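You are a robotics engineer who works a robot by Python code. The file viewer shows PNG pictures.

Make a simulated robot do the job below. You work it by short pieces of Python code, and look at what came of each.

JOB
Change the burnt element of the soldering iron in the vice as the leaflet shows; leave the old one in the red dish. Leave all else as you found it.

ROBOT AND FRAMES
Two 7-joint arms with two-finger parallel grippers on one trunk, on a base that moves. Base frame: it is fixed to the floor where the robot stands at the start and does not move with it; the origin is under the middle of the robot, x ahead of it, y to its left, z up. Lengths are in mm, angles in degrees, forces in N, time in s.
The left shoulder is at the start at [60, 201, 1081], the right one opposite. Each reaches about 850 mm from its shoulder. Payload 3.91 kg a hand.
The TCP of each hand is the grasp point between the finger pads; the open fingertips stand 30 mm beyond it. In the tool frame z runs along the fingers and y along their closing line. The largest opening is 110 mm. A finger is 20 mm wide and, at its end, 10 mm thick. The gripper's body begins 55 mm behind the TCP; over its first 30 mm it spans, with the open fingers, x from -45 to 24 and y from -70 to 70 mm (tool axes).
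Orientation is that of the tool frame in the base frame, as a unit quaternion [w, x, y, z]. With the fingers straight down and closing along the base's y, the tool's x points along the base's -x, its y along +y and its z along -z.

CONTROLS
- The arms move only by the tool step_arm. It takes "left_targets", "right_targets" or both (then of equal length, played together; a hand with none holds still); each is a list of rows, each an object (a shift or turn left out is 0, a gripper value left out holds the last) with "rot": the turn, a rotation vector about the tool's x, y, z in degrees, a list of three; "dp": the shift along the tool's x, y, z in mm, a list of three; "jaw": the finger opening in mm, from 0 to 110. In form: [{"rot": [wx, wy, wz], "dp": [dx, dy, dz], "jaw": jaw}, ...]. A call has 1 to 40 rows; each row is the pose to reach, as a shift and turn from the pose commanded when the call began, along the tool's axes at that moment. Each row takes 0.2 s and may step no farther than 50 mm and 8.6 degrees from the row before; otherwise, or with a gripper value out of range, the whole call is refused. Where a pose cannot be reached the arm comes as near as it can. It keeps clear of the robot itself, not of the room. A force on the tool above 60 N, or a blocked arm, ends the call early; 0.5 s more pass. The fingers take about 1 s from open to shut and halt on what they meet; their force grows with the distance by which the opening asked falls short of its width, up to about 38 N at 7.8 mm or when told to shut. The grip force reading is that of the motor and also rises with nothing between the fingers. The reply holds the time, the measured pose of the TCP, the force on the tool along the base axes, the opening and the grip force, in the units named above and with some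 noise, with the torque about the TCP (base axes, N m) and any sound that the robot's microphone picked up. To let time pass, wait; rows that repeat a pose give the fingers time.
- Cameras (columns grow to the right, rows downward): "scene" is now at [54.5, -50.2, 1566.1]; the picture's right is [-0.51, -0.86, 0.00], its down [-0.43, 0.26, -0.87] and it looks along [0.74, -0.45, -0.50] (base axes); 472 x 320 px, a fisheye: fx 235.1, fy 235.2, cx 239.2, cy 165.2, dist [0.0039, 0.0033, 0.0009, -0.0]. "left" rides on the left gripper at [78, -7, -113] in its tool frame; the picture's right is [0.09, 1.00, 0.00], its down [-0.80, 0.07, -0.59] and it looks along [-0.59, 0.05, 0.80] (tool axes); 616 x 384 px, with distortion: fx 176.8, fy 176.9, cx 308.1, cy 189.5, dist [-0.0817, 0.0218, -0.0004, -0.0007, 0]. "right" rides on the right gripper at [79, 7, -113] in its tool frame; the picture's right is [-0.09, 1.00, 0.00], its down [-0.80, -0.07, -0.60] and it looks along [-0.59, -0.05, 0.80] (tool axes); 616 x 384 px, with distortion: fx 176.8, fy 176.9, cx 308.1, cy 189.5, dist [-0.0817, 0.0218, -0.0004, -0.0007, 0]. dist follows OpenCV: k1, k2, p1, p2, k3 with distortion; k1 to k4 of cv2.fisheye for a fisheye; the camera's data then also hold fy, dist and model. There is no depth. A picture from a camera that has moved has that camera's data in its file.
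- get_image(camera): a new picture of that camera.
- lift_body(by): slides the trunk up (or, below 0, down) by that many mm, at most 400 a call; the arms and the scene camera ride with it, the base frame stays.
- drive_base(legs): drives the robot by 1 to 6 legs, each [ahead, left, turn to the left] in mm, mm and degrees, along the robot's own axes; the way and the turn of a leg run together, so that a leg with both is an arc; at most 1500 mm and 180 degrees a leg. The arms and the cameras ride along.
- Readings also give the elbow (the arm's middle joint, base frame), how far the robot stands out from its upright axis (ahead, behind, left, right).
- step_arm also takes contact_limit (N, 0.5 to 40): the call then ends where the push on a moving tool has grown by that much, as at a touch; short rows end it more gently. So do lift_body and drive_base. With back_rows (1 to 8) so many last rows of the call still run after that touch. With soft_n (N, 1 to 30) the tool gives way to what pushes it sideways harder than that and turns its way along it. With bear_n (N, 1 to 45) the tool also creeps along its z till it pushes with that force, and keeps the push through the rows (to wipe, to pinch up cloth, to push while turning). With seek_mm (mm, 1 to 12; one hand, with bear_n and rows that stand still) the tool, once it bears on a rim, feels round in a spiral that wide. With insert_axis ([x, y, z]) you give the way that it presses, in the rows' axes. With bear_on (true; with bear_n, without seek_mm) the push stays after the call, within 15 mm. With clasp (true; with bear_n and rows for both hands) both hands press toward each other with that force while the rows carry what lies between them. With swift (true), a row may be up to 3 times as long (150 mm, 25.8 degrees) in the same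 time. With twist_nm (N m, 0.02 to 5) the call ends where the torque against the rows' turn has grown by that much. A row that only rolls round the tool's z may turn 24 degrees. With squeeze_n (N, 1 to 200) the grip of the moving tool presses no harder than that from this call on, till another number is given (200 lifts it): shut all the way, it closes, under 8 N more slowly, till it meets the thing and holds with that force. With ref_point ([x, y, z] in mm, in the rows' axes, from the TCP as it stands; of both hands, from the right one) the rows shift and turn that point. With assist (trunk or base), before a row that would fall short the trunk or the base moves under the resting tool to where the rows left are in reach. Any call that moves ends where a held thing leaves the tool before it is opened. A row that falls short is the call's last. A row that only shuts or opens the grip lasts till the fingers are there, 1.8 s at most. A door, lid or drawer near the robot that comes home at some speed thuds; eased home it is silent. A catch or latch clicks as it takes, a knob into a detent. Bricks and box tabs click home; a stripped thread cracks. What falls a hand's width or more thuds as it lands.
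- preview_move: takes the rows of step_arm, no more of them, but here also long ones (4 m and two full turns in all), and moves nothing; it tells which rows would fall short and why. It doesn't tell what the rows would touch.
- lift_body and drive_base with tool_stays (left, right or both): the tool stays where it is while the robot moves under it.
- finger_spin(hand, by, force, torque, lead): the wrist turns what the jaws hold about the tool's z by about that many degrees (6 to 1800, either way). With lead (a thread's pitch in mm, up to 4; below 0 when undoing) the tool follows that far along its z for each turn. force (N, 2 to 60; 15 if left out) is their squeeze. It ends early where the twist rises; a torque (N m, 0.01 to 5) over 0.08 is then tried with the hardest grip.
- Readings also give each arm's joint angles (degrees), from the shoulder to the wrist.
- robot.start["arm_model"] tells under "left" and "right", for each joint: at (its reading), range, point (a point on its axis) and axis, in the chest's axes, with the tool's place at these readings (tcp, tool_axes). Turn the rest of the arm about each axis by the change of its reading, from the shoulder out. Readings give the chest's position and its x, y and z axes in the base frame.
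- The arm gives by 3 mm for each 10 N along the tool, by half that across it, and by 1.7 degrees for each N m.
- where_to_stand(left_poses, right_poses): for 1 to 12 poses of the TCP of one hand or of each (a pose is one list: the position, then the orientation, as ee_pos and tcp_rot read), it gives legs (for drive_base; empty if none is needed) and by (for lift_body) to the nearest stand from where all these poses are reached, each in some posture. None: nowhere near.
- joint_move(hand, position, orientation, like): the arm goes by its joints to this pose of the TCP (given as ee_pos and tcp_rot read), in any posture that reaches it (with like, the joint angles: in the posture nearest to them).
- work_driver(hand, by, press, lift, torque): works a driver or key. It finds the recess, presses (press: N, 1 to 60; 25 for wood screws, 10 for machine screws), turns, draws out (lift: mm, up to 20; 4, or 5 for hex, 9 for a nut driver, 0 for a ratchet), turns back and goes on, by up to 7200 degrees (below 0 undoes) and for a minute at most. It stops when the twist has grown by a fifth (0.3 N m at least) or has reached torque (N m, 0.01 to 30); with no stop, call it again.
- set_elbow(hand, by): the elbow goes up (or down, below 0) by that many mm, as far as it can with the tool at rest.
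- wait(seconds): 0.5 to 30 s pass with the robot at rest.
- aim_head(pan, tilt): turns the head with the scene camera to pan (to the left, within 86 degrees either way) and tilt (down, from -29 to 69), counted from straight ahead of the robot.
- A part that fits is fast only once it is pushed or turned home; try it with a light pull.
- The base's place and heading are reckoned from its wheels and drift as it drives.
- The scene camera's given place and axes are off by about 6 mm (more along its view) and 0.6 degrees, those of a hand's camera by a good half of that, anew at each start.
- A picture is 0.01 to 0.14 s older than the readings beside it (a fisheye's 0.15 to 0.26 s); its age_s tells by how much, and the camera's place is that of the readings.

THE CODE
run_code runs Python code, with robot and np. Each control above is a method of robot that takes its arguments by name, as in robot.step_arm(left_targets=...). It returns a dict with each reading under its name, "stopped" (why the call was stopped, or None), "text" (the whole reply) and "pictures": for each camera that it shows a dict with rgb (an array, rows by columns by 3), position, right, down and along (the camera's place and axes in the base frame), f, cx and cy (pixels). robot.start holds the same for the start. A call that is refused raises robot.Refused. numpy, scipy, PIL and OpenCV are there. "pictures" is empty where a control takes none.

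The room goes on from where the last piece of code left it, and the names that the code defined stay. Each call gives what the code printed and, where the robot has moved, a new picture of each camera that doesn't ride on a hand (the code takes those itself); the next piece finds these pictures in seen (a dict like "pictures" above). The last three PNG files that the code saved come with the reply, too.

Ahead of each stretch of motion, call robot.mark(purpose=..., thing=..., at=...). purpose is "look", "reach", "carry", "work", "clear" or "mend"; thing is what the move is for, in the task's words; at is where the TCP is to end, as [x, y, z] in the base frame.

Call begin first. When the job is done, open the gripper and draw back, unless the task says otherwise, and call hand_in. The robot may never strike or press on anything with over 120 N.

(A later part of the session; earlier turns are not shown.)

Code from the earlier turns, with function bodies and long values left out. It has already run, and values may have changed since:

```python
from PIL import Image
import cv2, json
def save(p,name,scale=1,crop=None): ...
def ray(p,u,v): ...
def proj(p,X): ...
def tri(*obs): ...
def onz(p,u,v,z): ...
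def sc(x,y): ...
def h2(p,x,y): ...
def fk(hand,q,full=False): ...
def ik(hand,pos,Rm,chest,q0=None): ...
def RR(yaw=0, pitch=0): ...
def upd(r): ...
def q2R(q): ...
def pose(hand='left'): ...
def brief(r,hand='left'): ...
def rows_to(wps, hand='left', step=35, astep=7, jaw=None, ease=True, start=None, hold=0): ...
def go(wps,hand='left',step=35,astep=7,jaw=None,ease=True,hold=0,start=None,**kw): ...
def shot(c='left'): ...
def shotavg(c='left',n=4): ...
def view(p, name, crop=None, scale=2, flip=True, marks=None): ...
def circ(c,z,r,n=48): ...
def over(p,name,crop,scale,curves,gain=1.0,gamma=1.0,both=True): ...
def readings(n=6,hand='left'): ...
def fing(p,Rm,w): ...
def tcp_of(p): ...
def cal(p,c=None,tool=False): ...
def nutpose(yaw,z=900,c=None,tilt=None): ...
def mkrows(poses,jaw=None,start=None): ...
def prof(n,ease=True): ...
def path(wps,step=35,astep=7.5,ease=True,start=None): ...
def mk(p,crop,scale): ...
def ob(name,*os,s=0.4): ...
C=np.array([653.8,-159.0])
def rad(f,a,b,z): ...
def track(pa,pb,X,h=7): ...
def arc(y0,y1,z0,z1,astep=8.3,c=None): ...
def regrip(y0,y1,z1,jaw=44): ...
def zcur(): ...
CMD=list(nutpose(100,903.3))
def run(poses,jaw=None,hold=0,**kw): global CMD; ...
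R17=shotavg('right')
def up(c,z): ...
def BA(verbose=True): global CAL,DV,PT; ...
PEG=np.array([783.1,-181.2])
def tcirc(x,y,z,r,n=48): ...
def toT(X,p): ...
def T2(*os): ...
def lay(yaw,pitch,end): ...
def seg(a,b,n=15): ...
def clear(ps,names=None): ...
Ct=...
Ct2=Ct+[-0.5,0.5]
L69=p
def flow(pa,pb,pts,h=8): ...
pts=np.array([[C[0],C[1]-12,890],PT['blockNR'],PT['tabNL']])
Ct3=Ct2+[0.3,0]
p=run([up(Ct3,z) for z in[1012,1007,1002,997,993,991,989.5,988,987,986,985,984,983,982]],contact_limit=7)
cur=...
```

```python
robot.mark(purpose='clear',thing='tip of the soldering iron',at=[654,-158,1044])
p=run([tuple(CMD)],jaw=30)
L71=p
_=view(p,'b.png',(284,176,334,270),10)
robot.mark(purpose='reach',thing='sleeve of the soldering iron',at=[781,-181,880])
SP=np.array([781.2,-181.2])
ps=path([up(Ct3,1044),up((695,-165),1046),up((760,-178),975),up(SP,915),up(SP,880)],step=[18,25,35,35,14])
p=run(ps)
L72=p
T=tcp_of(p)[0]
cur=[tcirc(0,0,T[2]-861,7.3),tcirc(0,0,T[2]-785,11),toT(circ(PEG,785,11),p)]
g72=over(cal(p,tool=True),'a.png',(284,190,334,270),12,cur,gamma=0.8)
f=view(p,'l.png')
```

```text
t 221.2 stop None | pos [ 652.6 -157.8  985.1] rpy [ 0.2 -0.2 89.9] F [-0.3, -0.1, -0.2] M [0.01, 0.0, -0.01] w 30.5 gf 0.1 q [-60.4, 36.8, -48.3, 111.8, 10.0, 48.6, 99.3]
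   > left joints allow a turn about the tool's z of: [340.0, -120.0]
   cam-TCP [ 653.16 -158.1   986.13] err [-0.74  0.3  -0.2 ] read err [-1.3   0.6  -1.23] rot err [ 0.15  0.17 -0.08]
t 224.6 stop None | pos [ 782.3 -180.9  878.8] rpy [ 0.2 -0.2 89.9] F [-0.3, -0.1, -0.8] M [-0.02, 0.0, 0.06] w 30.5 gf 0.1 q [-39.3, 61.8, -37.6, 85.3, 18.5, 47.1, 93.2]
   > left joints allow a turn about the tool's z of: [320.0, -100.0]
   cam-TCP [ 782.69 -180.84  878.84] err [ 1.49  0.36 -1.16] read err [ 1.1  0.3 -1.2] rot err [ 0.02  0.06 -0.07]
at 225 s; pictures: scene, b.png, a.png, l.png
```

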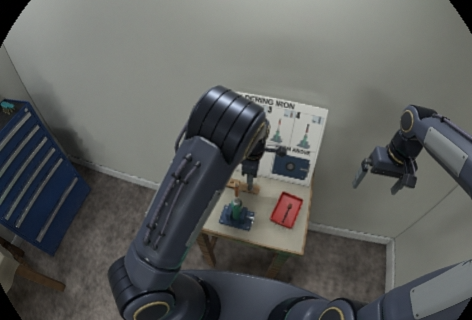

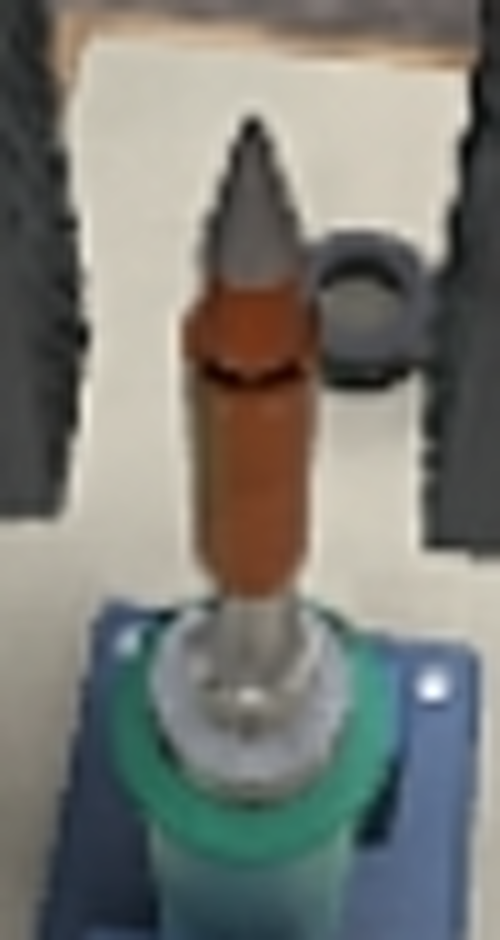

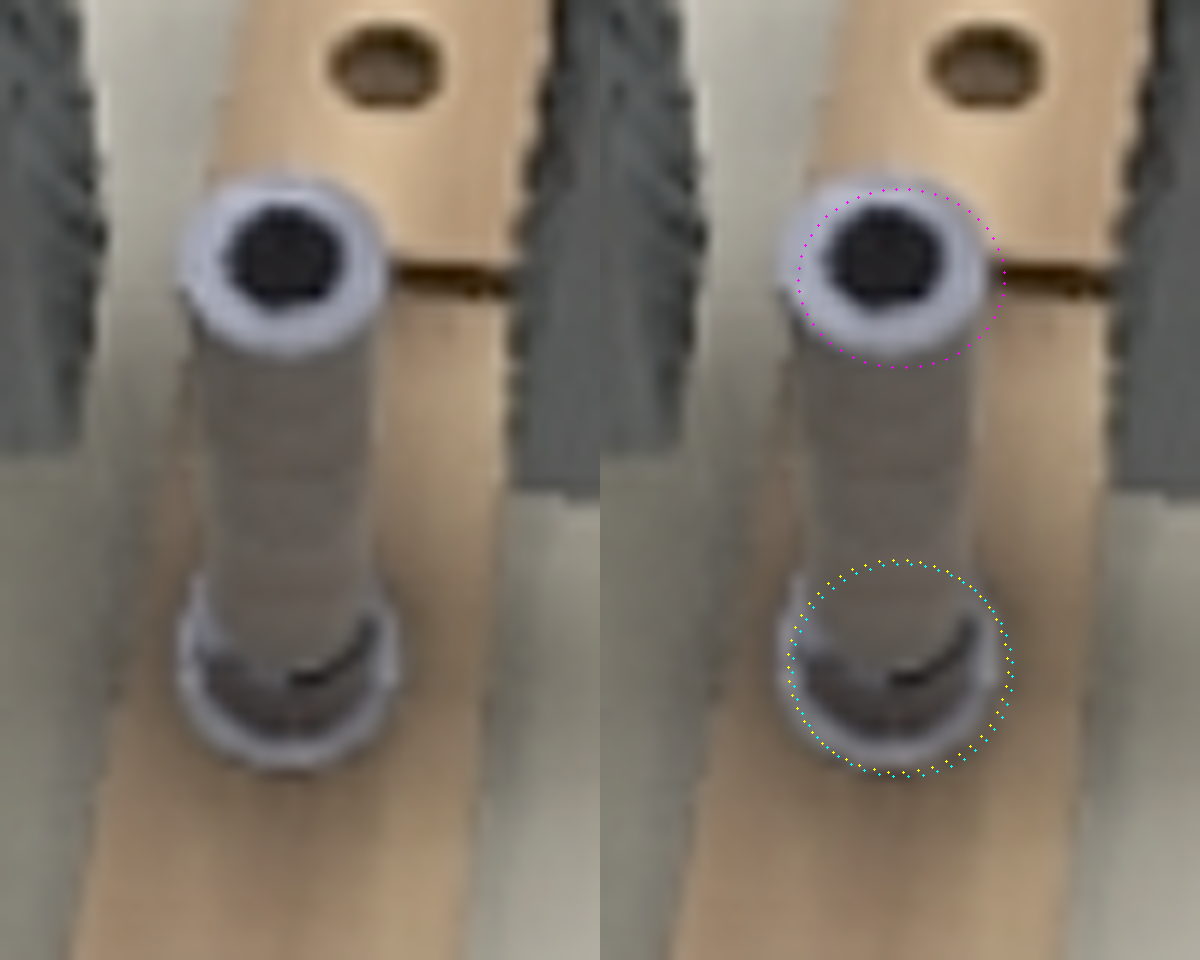

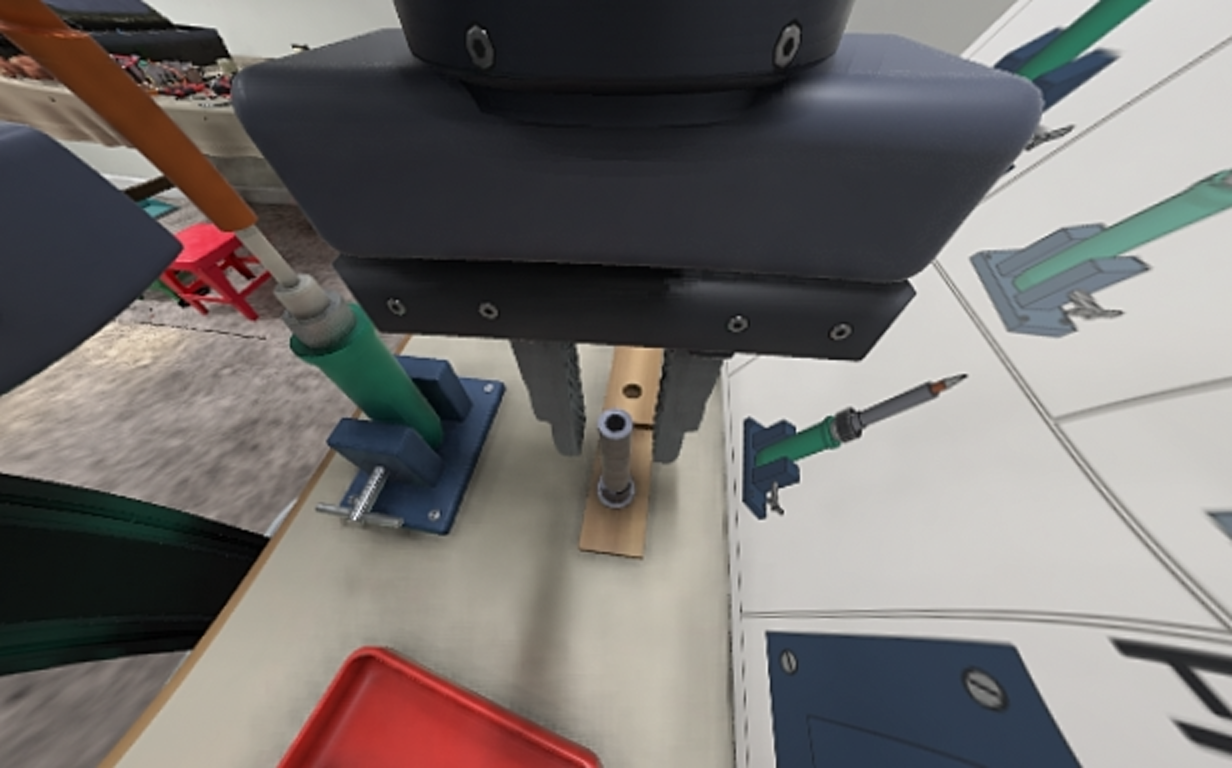

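```python
robot.mark(purpose='carry',thing='sleeve of the soldering iron',at=[654,-159,1103])
SP2=SP+[-0.5,0.2]
p=run([up(SP2,880),up(SP2,880)],jaw=[22,0],squeeze_n=3,hold=2)
L73=p
p=run([up(SP2,z) for z in[882,885,889,894,899,904]],contact_limit=4)
L74=p
a=np.hstack([x['rgb'][::-1,::-1][190:270,284:334] for x in(L72,L73,L74)])
Image.fromarray(cv2.resize(a,None,fx=10,fy=10,interpolation=cv2.INTER_CUBIC)).save('a.png')
```

```text
t 227.5 stop None | pos [ 781.1 -182.3  878.8] rpy [ 0.  -0.2 90. ] F [0.0, -0.1, 2.1] M [-0.01, -0.02, 0.0] w 13.9 gf 3.6 q [-39.5, 61.6, -37.6, 85.7, 18.5, 46.9, 93.2]
   > left joints allow a turn about the tool's z of: [320.0, -100.0]
   cam-TCP [ 780.71 -180.59  880.31] err [0.01 0.41 0.31] read err [ 0.4 -1.3 -1.2] rot err [ 0.    0.08 -0.06]
t 229.1 stop None | pos [ 780.  -181.9  905.4] rpy [ 0.  -0.2 90. ] F [-0.4, 0.5, -0.2] M [0.03, -0.02, -0.01] w 14.0 gf 4.6 q [-41.0, 59.0, -38.8, 85.5, 17.6, 49.8, 93.9]
   > left joints allow a turn about the tool's z of: [320.0, -100.0]
   cam-TCP [ 780.29 -181.55  904.51] err [-0.41 -0.55  0.51] read err [-0.7 -0.9  1.4] rot err [ 0.07  0.1  -0.06]
at 229 s; pictures: scene, a.png
```

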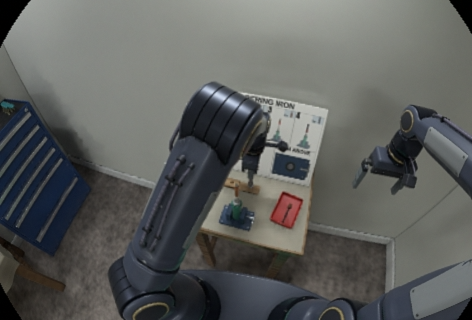

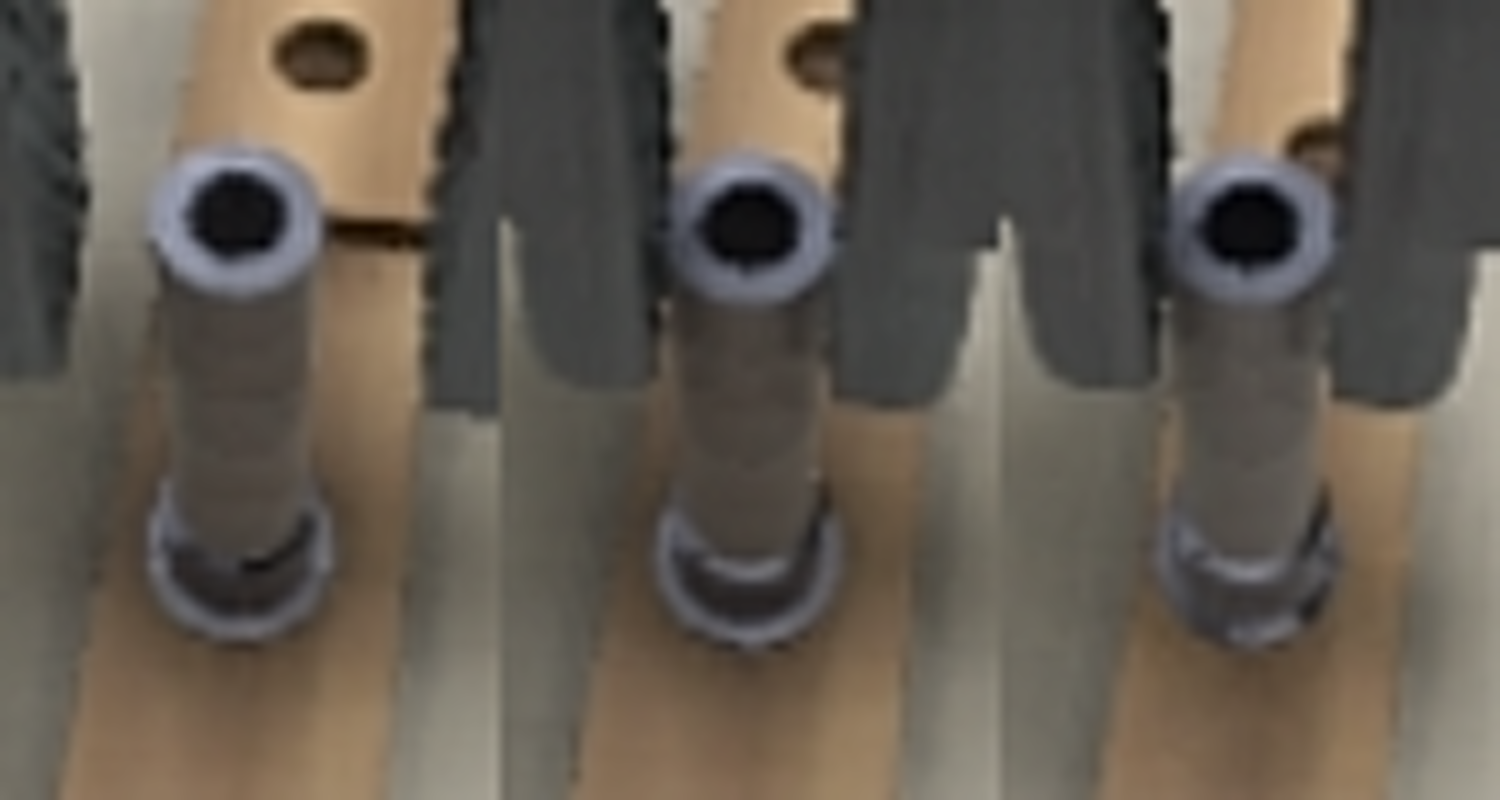

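```python
Cs=C+[0,0.2]
wps=[up(SP2,960),up((745,-175),1070),up((680,-163),1120),up(Cs,1117),up(Cs,1103)]
ps=path(wps,step=[28,32,28,16,8]);print(robot.preview_move(left_targets=mkrows(ps))['text'])
p=run(ps)
L75=p
cur=[tcirc(0,0,18.5,7.3),tcirc(0,0,94.5,11),toT(circ(C,902,11),p),toT(circ(C,977,5.5),p),toT(circ(C,938,5.5),p),toT(circ(C,890,17),p)]
g75=over(cal(p,tool=True),'a.png',(284,195,334,295),12,cur,gamma=0.8)
```

```text
every row is in reach
t 232.3 stop None | pos [ 655.1 -158.4 1104.4] rpy [ 0.2 -0.2 90. ] F [0.1, -0.3, -0.9] M [-0.01, 0.03, -0.02] w 14.0 gf 3.9 q [-69.6, 26.2, -53.5, 100.4, 1.9, 69.9, 106.6]
   > left joints allow a turn about the tool's z of: [300.0, -120.0]
   cam-TCP [ 655.43 -158.52 1104.29] err [1.63 0.28 1.29] read err [1.3 0.4 1.4] rot err [0.05 0.18 0.16]
at 232 s; pictures: scene, a.png
```

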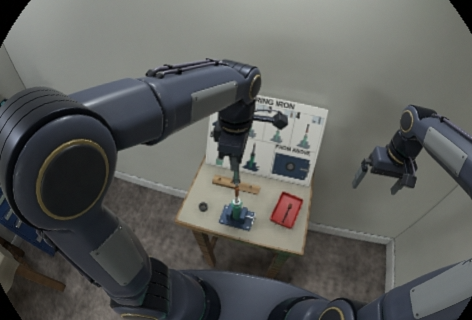

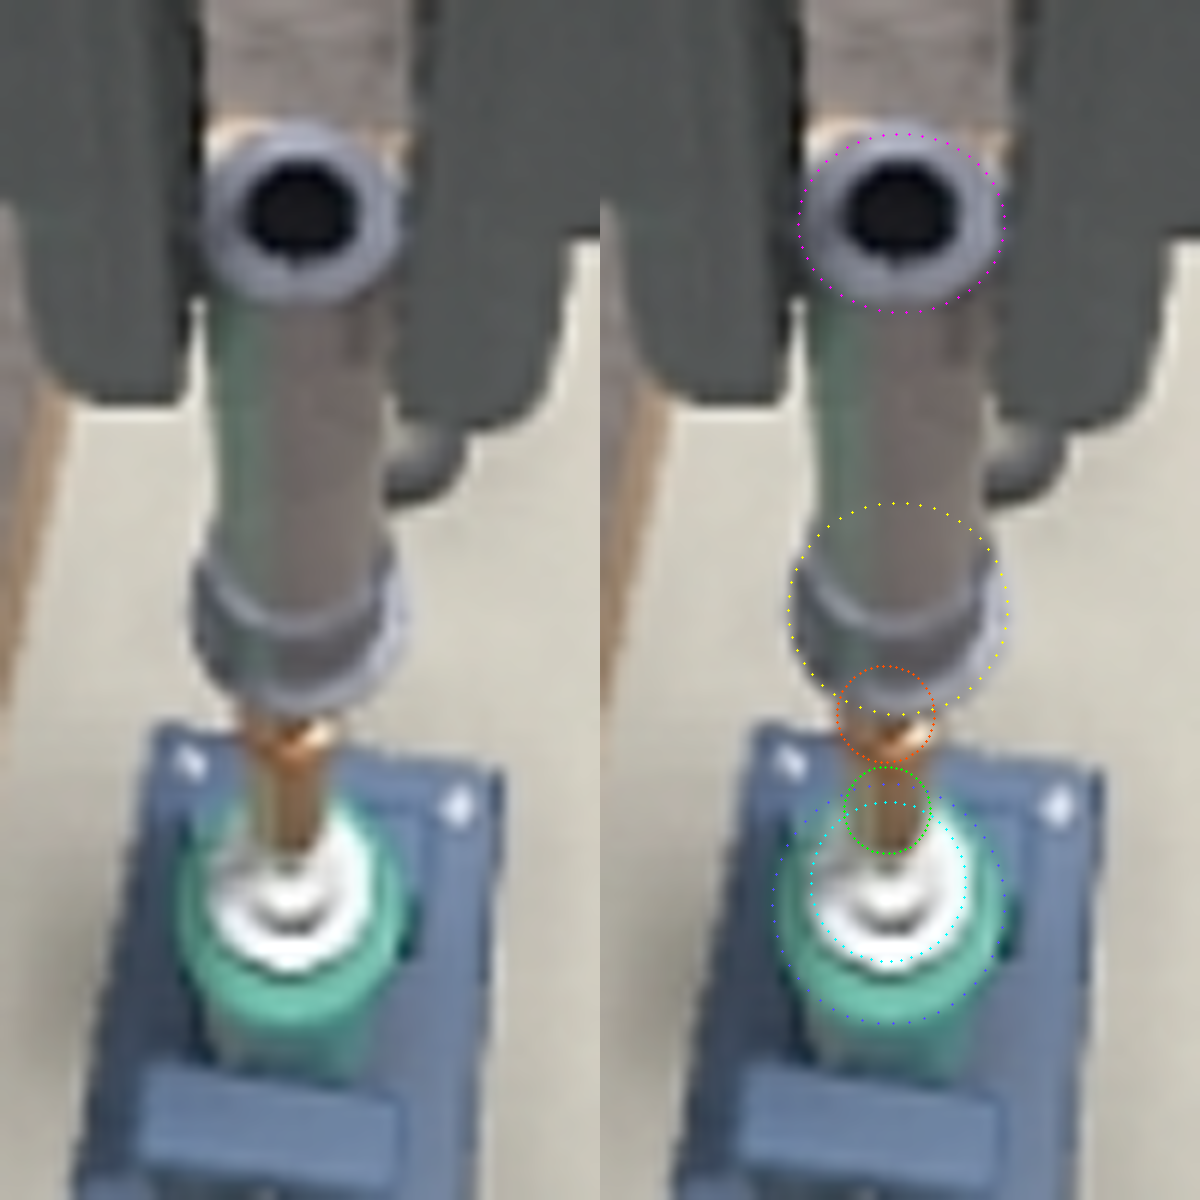

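```python
robot.mark(purpose='work',thing='sleeve of the soldering iron',at=[654,-159,998])
Cs2=Cs+[-0.4,0]
p=run([up(Cs2,z) for z in[1100,1095,1090,1085,1080,1075,1070,1066,1064]],contact_limit=2.5)
L76=p
cur=[tcirc(0,0,18.5,7.3),tcirc(0,0,94.5,11),toT(circ(C,902,11),p),toT(circ(C,977,5.5),p),toT(circ(C,938,5.5),p),toT(circ(C,890,17),p)]
g76=over(cal(p,tool=True),'a.png',(284,195,334,295),12,cur,gamma=0.8)
```

```text
t 234.6 stop None | pos [ 653.3 -159.6 1063.5] rpy [ 0.2 -0.2 90. ] F [-0.3, -0.3, -0.9] M [-0.04, 0.02, 0.0] w 14.0 gf 4.4 q [-67.0, 28.8, -51.9, 105.2, 3.7, 62.6, 105.1]
   > left joints allow a turn about the tool's z of: [300.0, -120.0]
   cam-TCP [ 653.58 -158.31 1063.48] err [ 0.18  0.49 -0.52] read err [-0.1 -0.8 -0.5] rot err [ 0.04  0.2  -0.13]
at 235 s; pictures: scene, a.png
```

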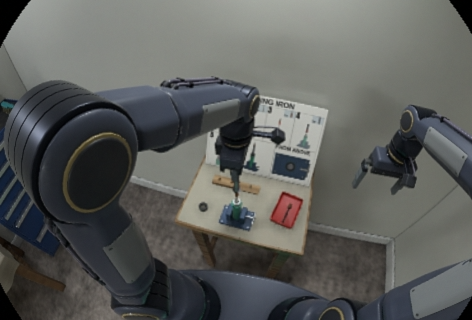

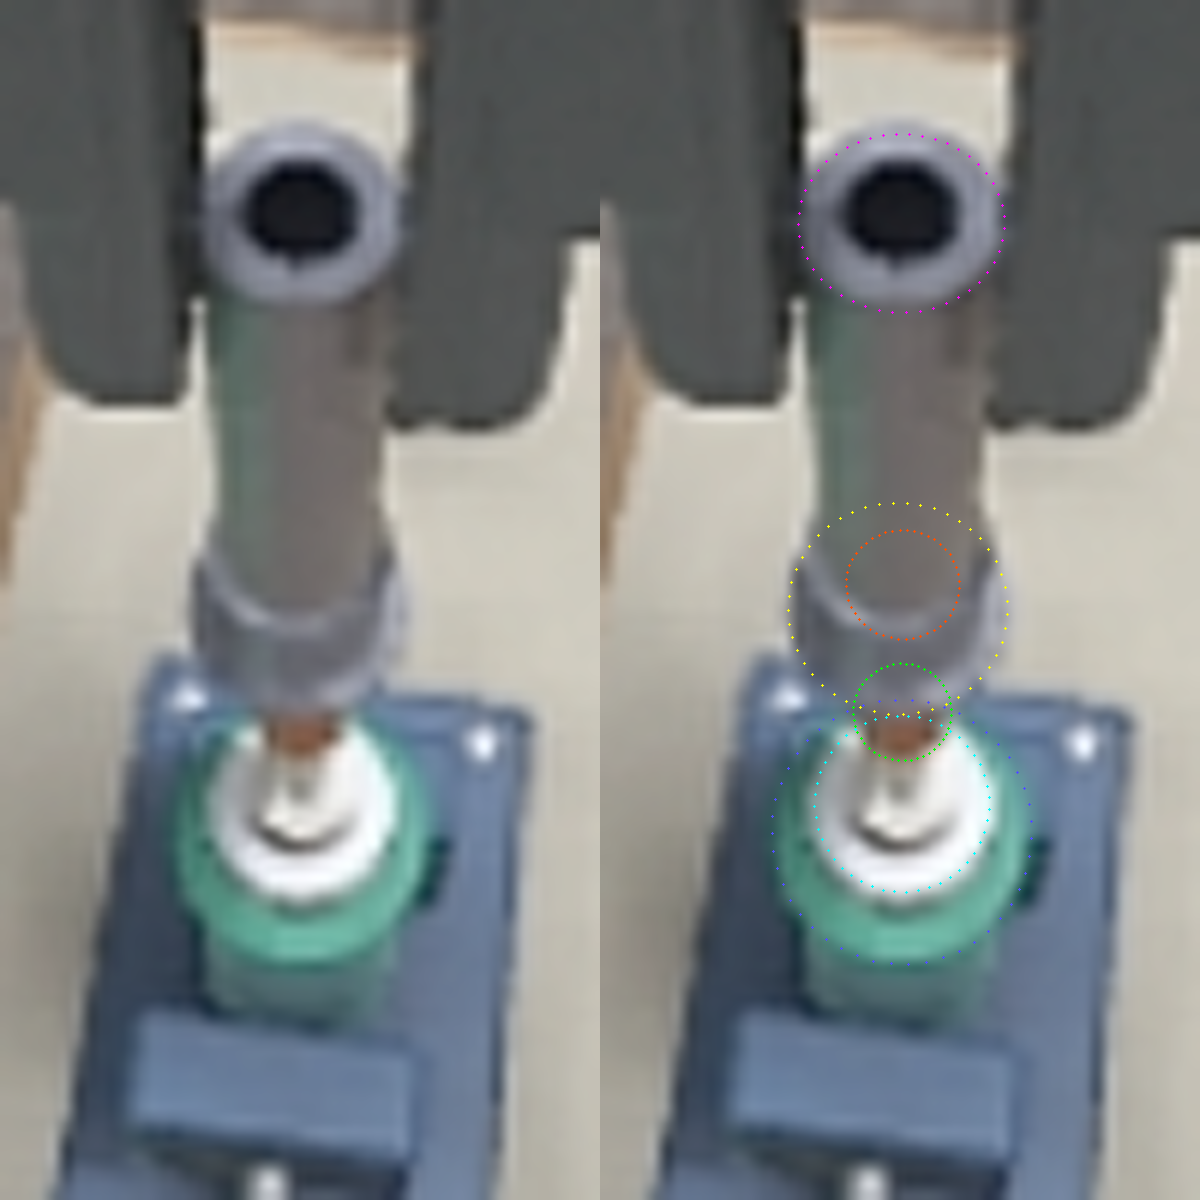

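```python
p=run([up(Cs2,z) for z in[1062,1060,1058,1055,1051,1046,1041,1036,1031,1026,1021,1017,1014]],contact_limit=2.5)
L77=p
cur=[tcirc(0,0,18.5,7.3),tcirc(0,0,94.5,11),toT(circ(C,902,11),p),toT(circ(C,1004.8,.5,6),p),toT(circ(C,890,17),p)]
g77=over(cal(p,tool=True),'a.png',(284,195,334,285),12,cur,gamma=0.8)
```

```text
t 237.6 stop None | pos [ 652.1 -160.7 1014. ] rpy [ 0.2 -0.2 89.9] F [-0.7, 0.2, -0.4] M [-0.04, 0.0, 0.05] w 13.9 gf 4.3 q [-62.6, 33.4, -48.9, 109.7, 6.8, 53.5, 102.4]
   > left joints allow a turn about the tool's z of: [310.0, -120.0]
   cam-TCP [ 653.7  -158.41 1014.87] err [0.3  0.39 0.87] read err [-1.3 -1.9  0. ] rot err [ 0.04  0.15 -0.14]
at 238 s; pictures: scene, a.png
```

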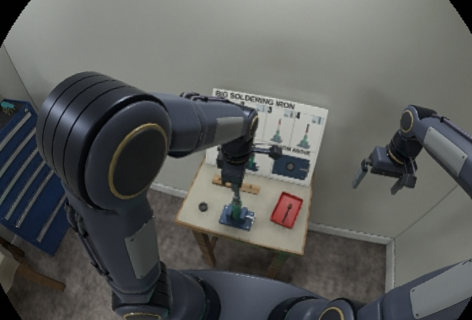

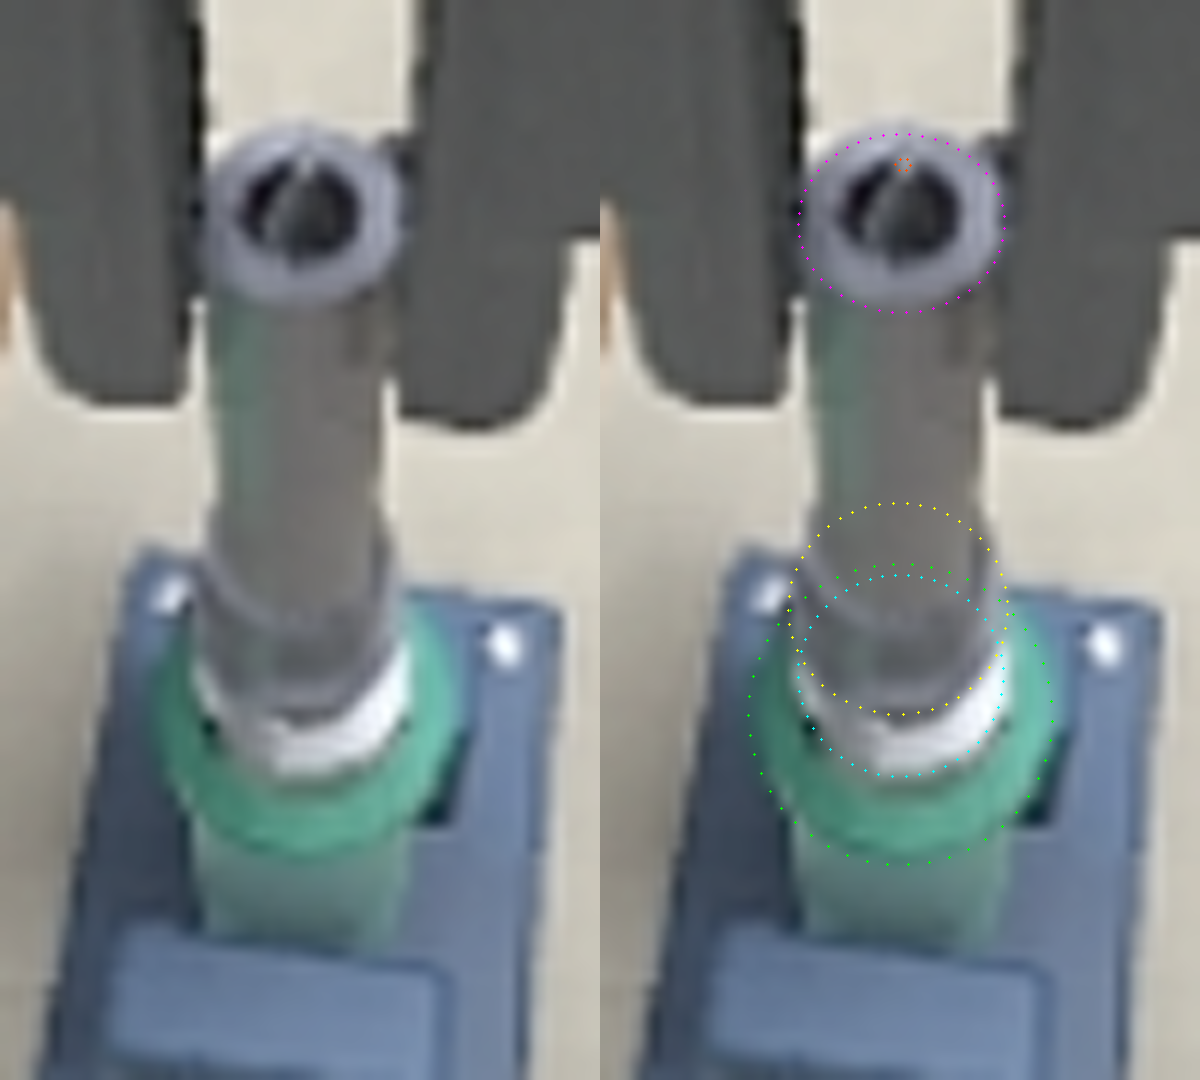

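```python
p=run([up(Cs2,z) for z in[1012,1010,1008,1006,1004,1002,1000.5,999,998,997,996,995,994,993,992]],contact_limit=2.5)
L78=p
cur=[tcirc(0,0,18.5,7.3),tcirc(0,0,94.5,11),toT(circ(C,902,11),p),toT(circ(C,1004.8,.5,6),p),toT(circ(C,890,17),p)]
g78=over(cal(p,tool=True),'a.png',(284,185,334,275),12,cur,gamma=0.8)
R78=shotavg('right')
a=np.vstack([x['rgb'][::-1,::-1][270:315,0:120] for x in(R17,R78)])
Image.fromarray(cv2.resize(a,None,fx=9,fy=9,interpolation=cv2.INTER_CUBIC)).save('r.png')
```

```text
t 240.8 stop stopped in row 14 (left hand): the force on the tool changed by as much as was asked; the commanded pose now lies on the row's line, as far along as the tool got | pos [ 653.1 -160.2  995.9] rpy [ 0.2 -0.2 90. ] F [0.5, -0.4, -0.1] M [0.02, 0.02, -0.01] w 13.9 gf 4.4 q [-60.7, 35.2, -47.6, 111.0, 8.0, 50.3, 101.3]
   > left joints allow a turn about the tool's z of: [340.0, -120.0]
   > heard: pop
   > stopped in row 14 (left hand): the force on the tool changed by as much as was asked; the commanded pose now lies on the row's line, as far along as the tool got
   CMD on line [ 653.4 -158.8  996.4]
   cam-TCP [ 653.69 -158.69  996.91] err [0.29 0.11 0.51] read err [-0.3 -1.4 -0.5] rot err [ 0.    0.07 -0.1 ]
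at 241 s; pictures: scene, a.png, r.png
```

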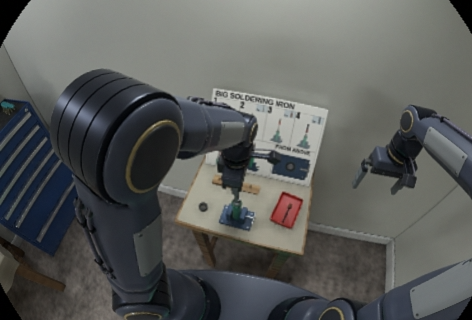

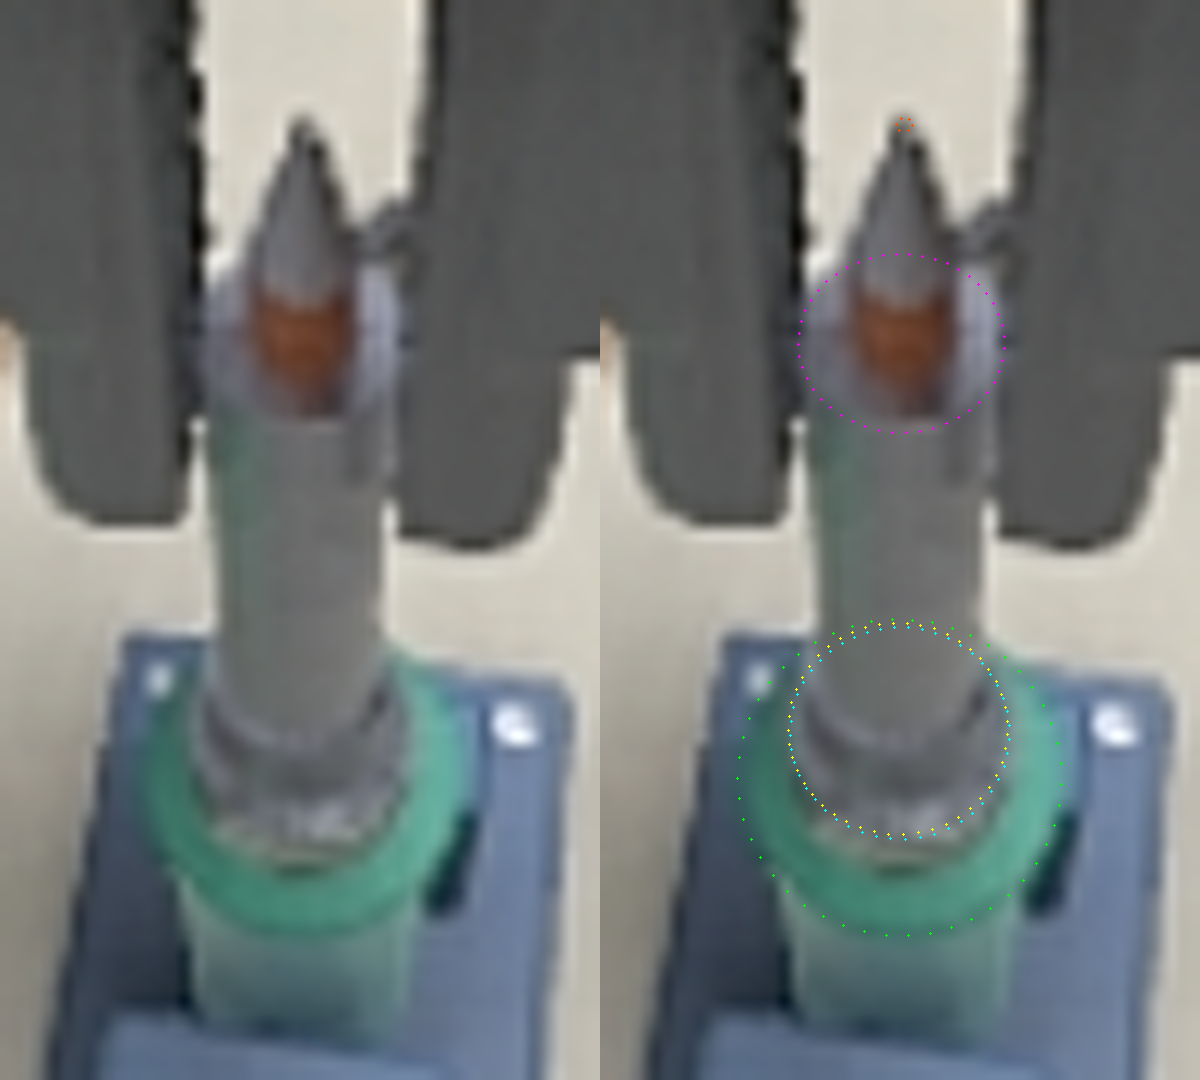

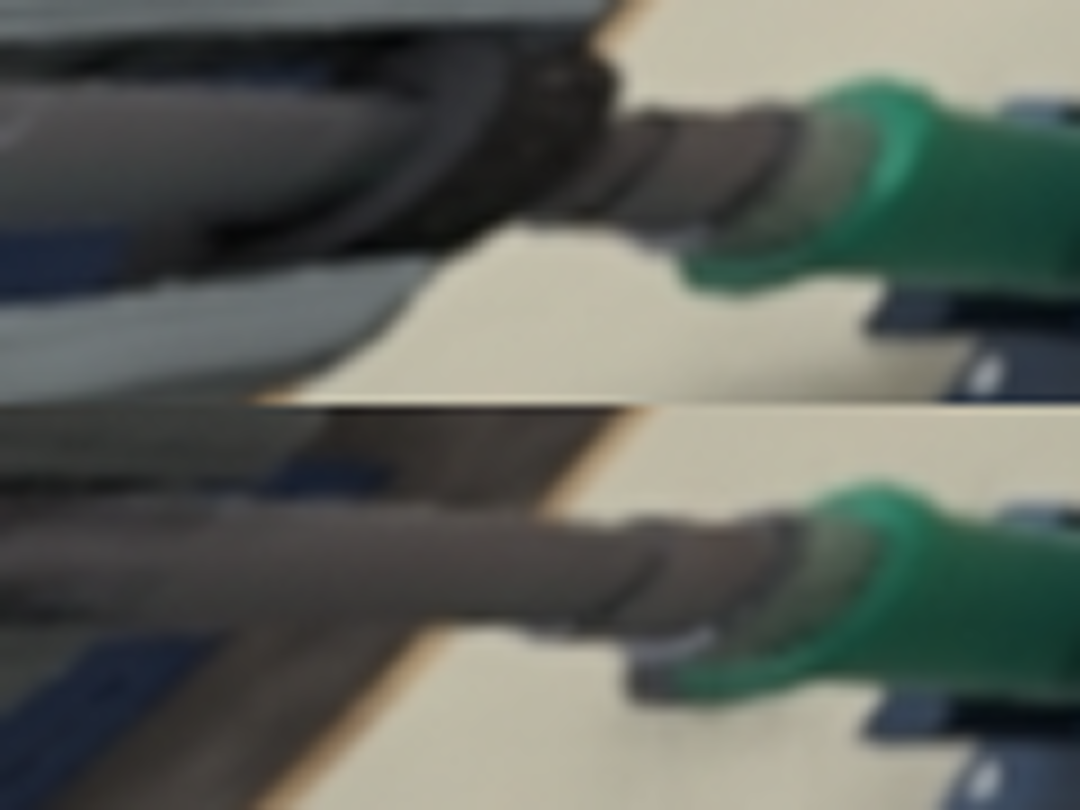

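```python
robot.mark(purpose='mend',thing='new element',at=[654,-159,996])
z=CMD[0][2]
p=run([up(Cs2,z)]*2+[up(Cs2,z-d) for d in(0.8,1.6,2.4,3.2,4.0,4.8)],jaw=0,squeeze_n=10,contact_limit=6)
L79=p
a=np.hstack([x['rgb'][::-1,::-1][185:275,284:334] for x in(L78,L79)])
Image.fromarray(cv2.resize(a,None,fx=11,fy=11,interpolation=cv2.INTER_CUBIC)).save('a.png')
```

```text
t 242.7 stop stopped in row 6 (left hand): the force on the tool changed by as much as was asked; the commanded pose now lies on the row's line, as far along as the tool got | pos [ 652.9 -160.3  995.8] rpy [ 0.1 -0.2 90. ] F [-0.7, -1.0, -0.7] M [-0.04, -0.01, -0.02] w 14.1 gf 11.0 q [-60.7, 35.2, -47.6, 111.0, 8.0, 50.3, 101.4]
   > left joints allow a turn about the tool's z of: [340.0, -120.0]
   > stopped in row 6 (left hand): the force on the tool changed by as much as was asked; the commanded pose now lies on the row's line, as far along as the tool got
   CMD on line [ 653.4  -158.8   996.34]
   cam-TCP [ 653.44 -158.7   996.88] err [0.04 0.1  0.54] read err [-0.5  -1.5  -0.54] rot err [ 0.05  0.1  -0.09]
at 243 s; pictures: scene, a.png
```

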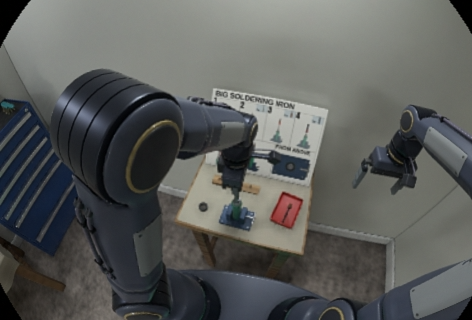

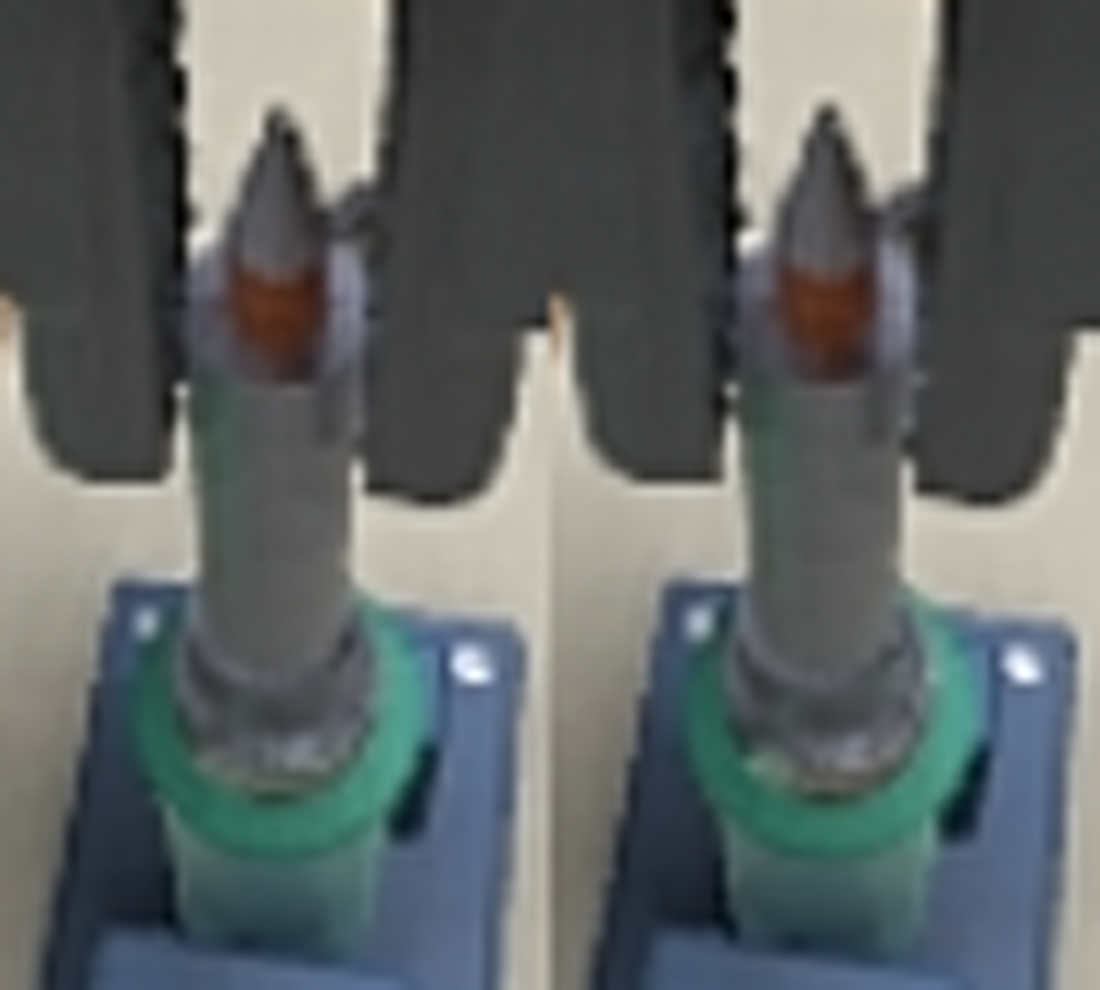

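```python
p=run([tuple(CMD)],jaw=26,squeeze_n=20)
L80=p
Cp=C+[3.5,0.2]
ps=[up(Cs2,z) for z in(1004,1016,1028,1037)]+[up(Cs2+(Cp-Cs2)*.5,1041),up(Cp,1041),up(Cp,1040),up(Cp,1039.5)]
p=run(ps,jaw=[26,26,26,14,2,0,0,0])
L81=p
cur=[toT(circ(C,1004.8,.6,6),p),toT(circ(C,978,7.3),p),toT(circ(C,890,17),p)]
g81=over(cal(p,tool=True),'a.png',(284,195,334,285),12,cur,gamma=0.8)
_=view(L80,'b.png',(284,185,334,275),11)
```

```text
t 243.4 stop None | pos [ 652.1 -159.5  996.1] rpy [ 0.2 -0.1 90. ] F [-0.3, 0.1, -0.5] M [0.03, -0.02, 0.02] w 25.8 gf 0.0 q [-60.7, 35.3, -47.6, 111.1, 8.0, 50.3, 101.4]
   > left joints allow a turn about the tool's z of: [340.0, -120.0]
   cam-TCP [ 653.73 -158.57  996.19] err [ 0.33  0.23 -0.15] read err [-1.3  -0.7  -0.24] rot err [ 0.11  0.24 -0.08]
t 245.3 stop None | pos [ 657.  -159.6 1039.2] rpy [ 0.  -0.2 89.8] F [-0.9, -0.6, -0.6] M [0.01, 0.01, -0.03] w 0.0 gf 10.1 q [-64.4, 31.3, -50.3, 107.1, 5.0, 58.0, 103.8]
   > left joints allow a turn about the tool's z of: [310.0, -120.0]
   cam-TCP [ 656.8  -159.31 1038.52] err [-0.5  -0.51 -0.98] read err [-0.3 -0.8 -0.3] rot err [ 0.24 -0.   -0.22]
at 245 s; pictures: scene, a.png, b.png
```

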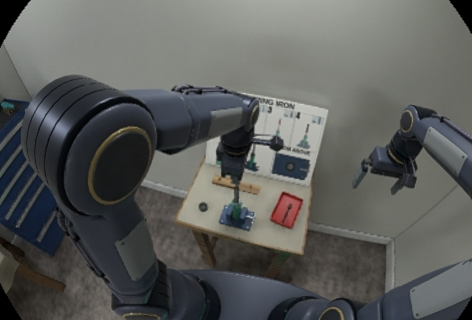

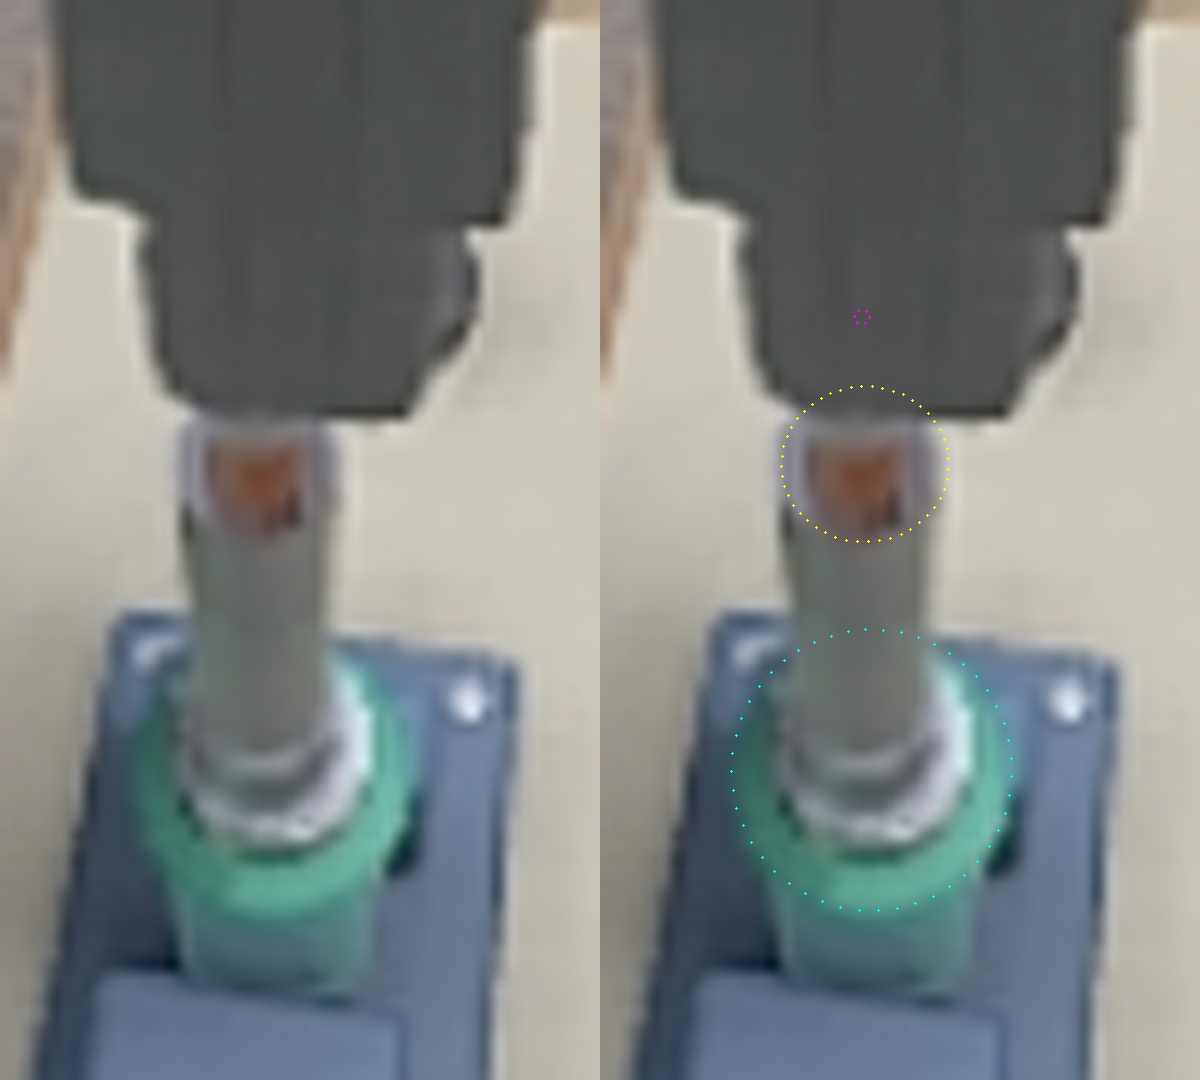

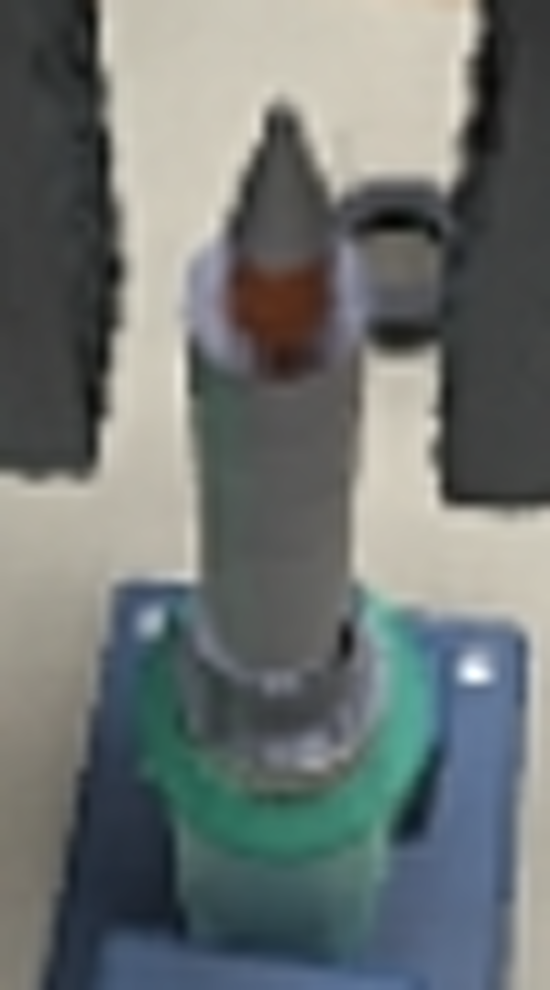

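```python
p=run([up(Cp,z) for z in np.arange(1038.5,1029,-0.8)],contact_limit=6)
L82=p
cur=[toT(circ(C,1004.8,.6,6),p),toT(circ(C,978,7.3),p),toT(circ(C,890,17),p)]
g82=over(cal(p,tool=True),'a.png',(284,195,334,285),12,cur,gamma=0.8)
```

```text
t 247.8 stop stopped in row 10 (left hand): the force on the tool changed by as much as was asked; the commanded pose now lies on the row's line, as far along as the tool got | pos [ 657.4 -159.8 1034.3] rpy [-0.1 -0.2 89.8] F [0.3, -0.2, 0.9] M [0.04, -0.01, 0.05] w 0.0 gf 9.3 q [-63.9, 31.8, -49.9, 107.5, 5.3, 57.1, 103.4]
   > left joints allow a turn about the tool's z of: [310.0, -120.0]
   > heard: snap
   > stopped in row 10 (left hand): the force on the tool changed by as much as was asked; the commanded pose now lies on the row's line, as far along as the tool got
   CMD on line [ 657.3  -158.8  1033.82]
   cam-TCP [ 656.61 -157.92 1033.32] err [-0.69  0.88 -0.5 ] read err [ 0.1  -1.    0.48] rot err [ 0.39 -0.06 -0.21]
at 248 s; pictures: scene, a.png
```

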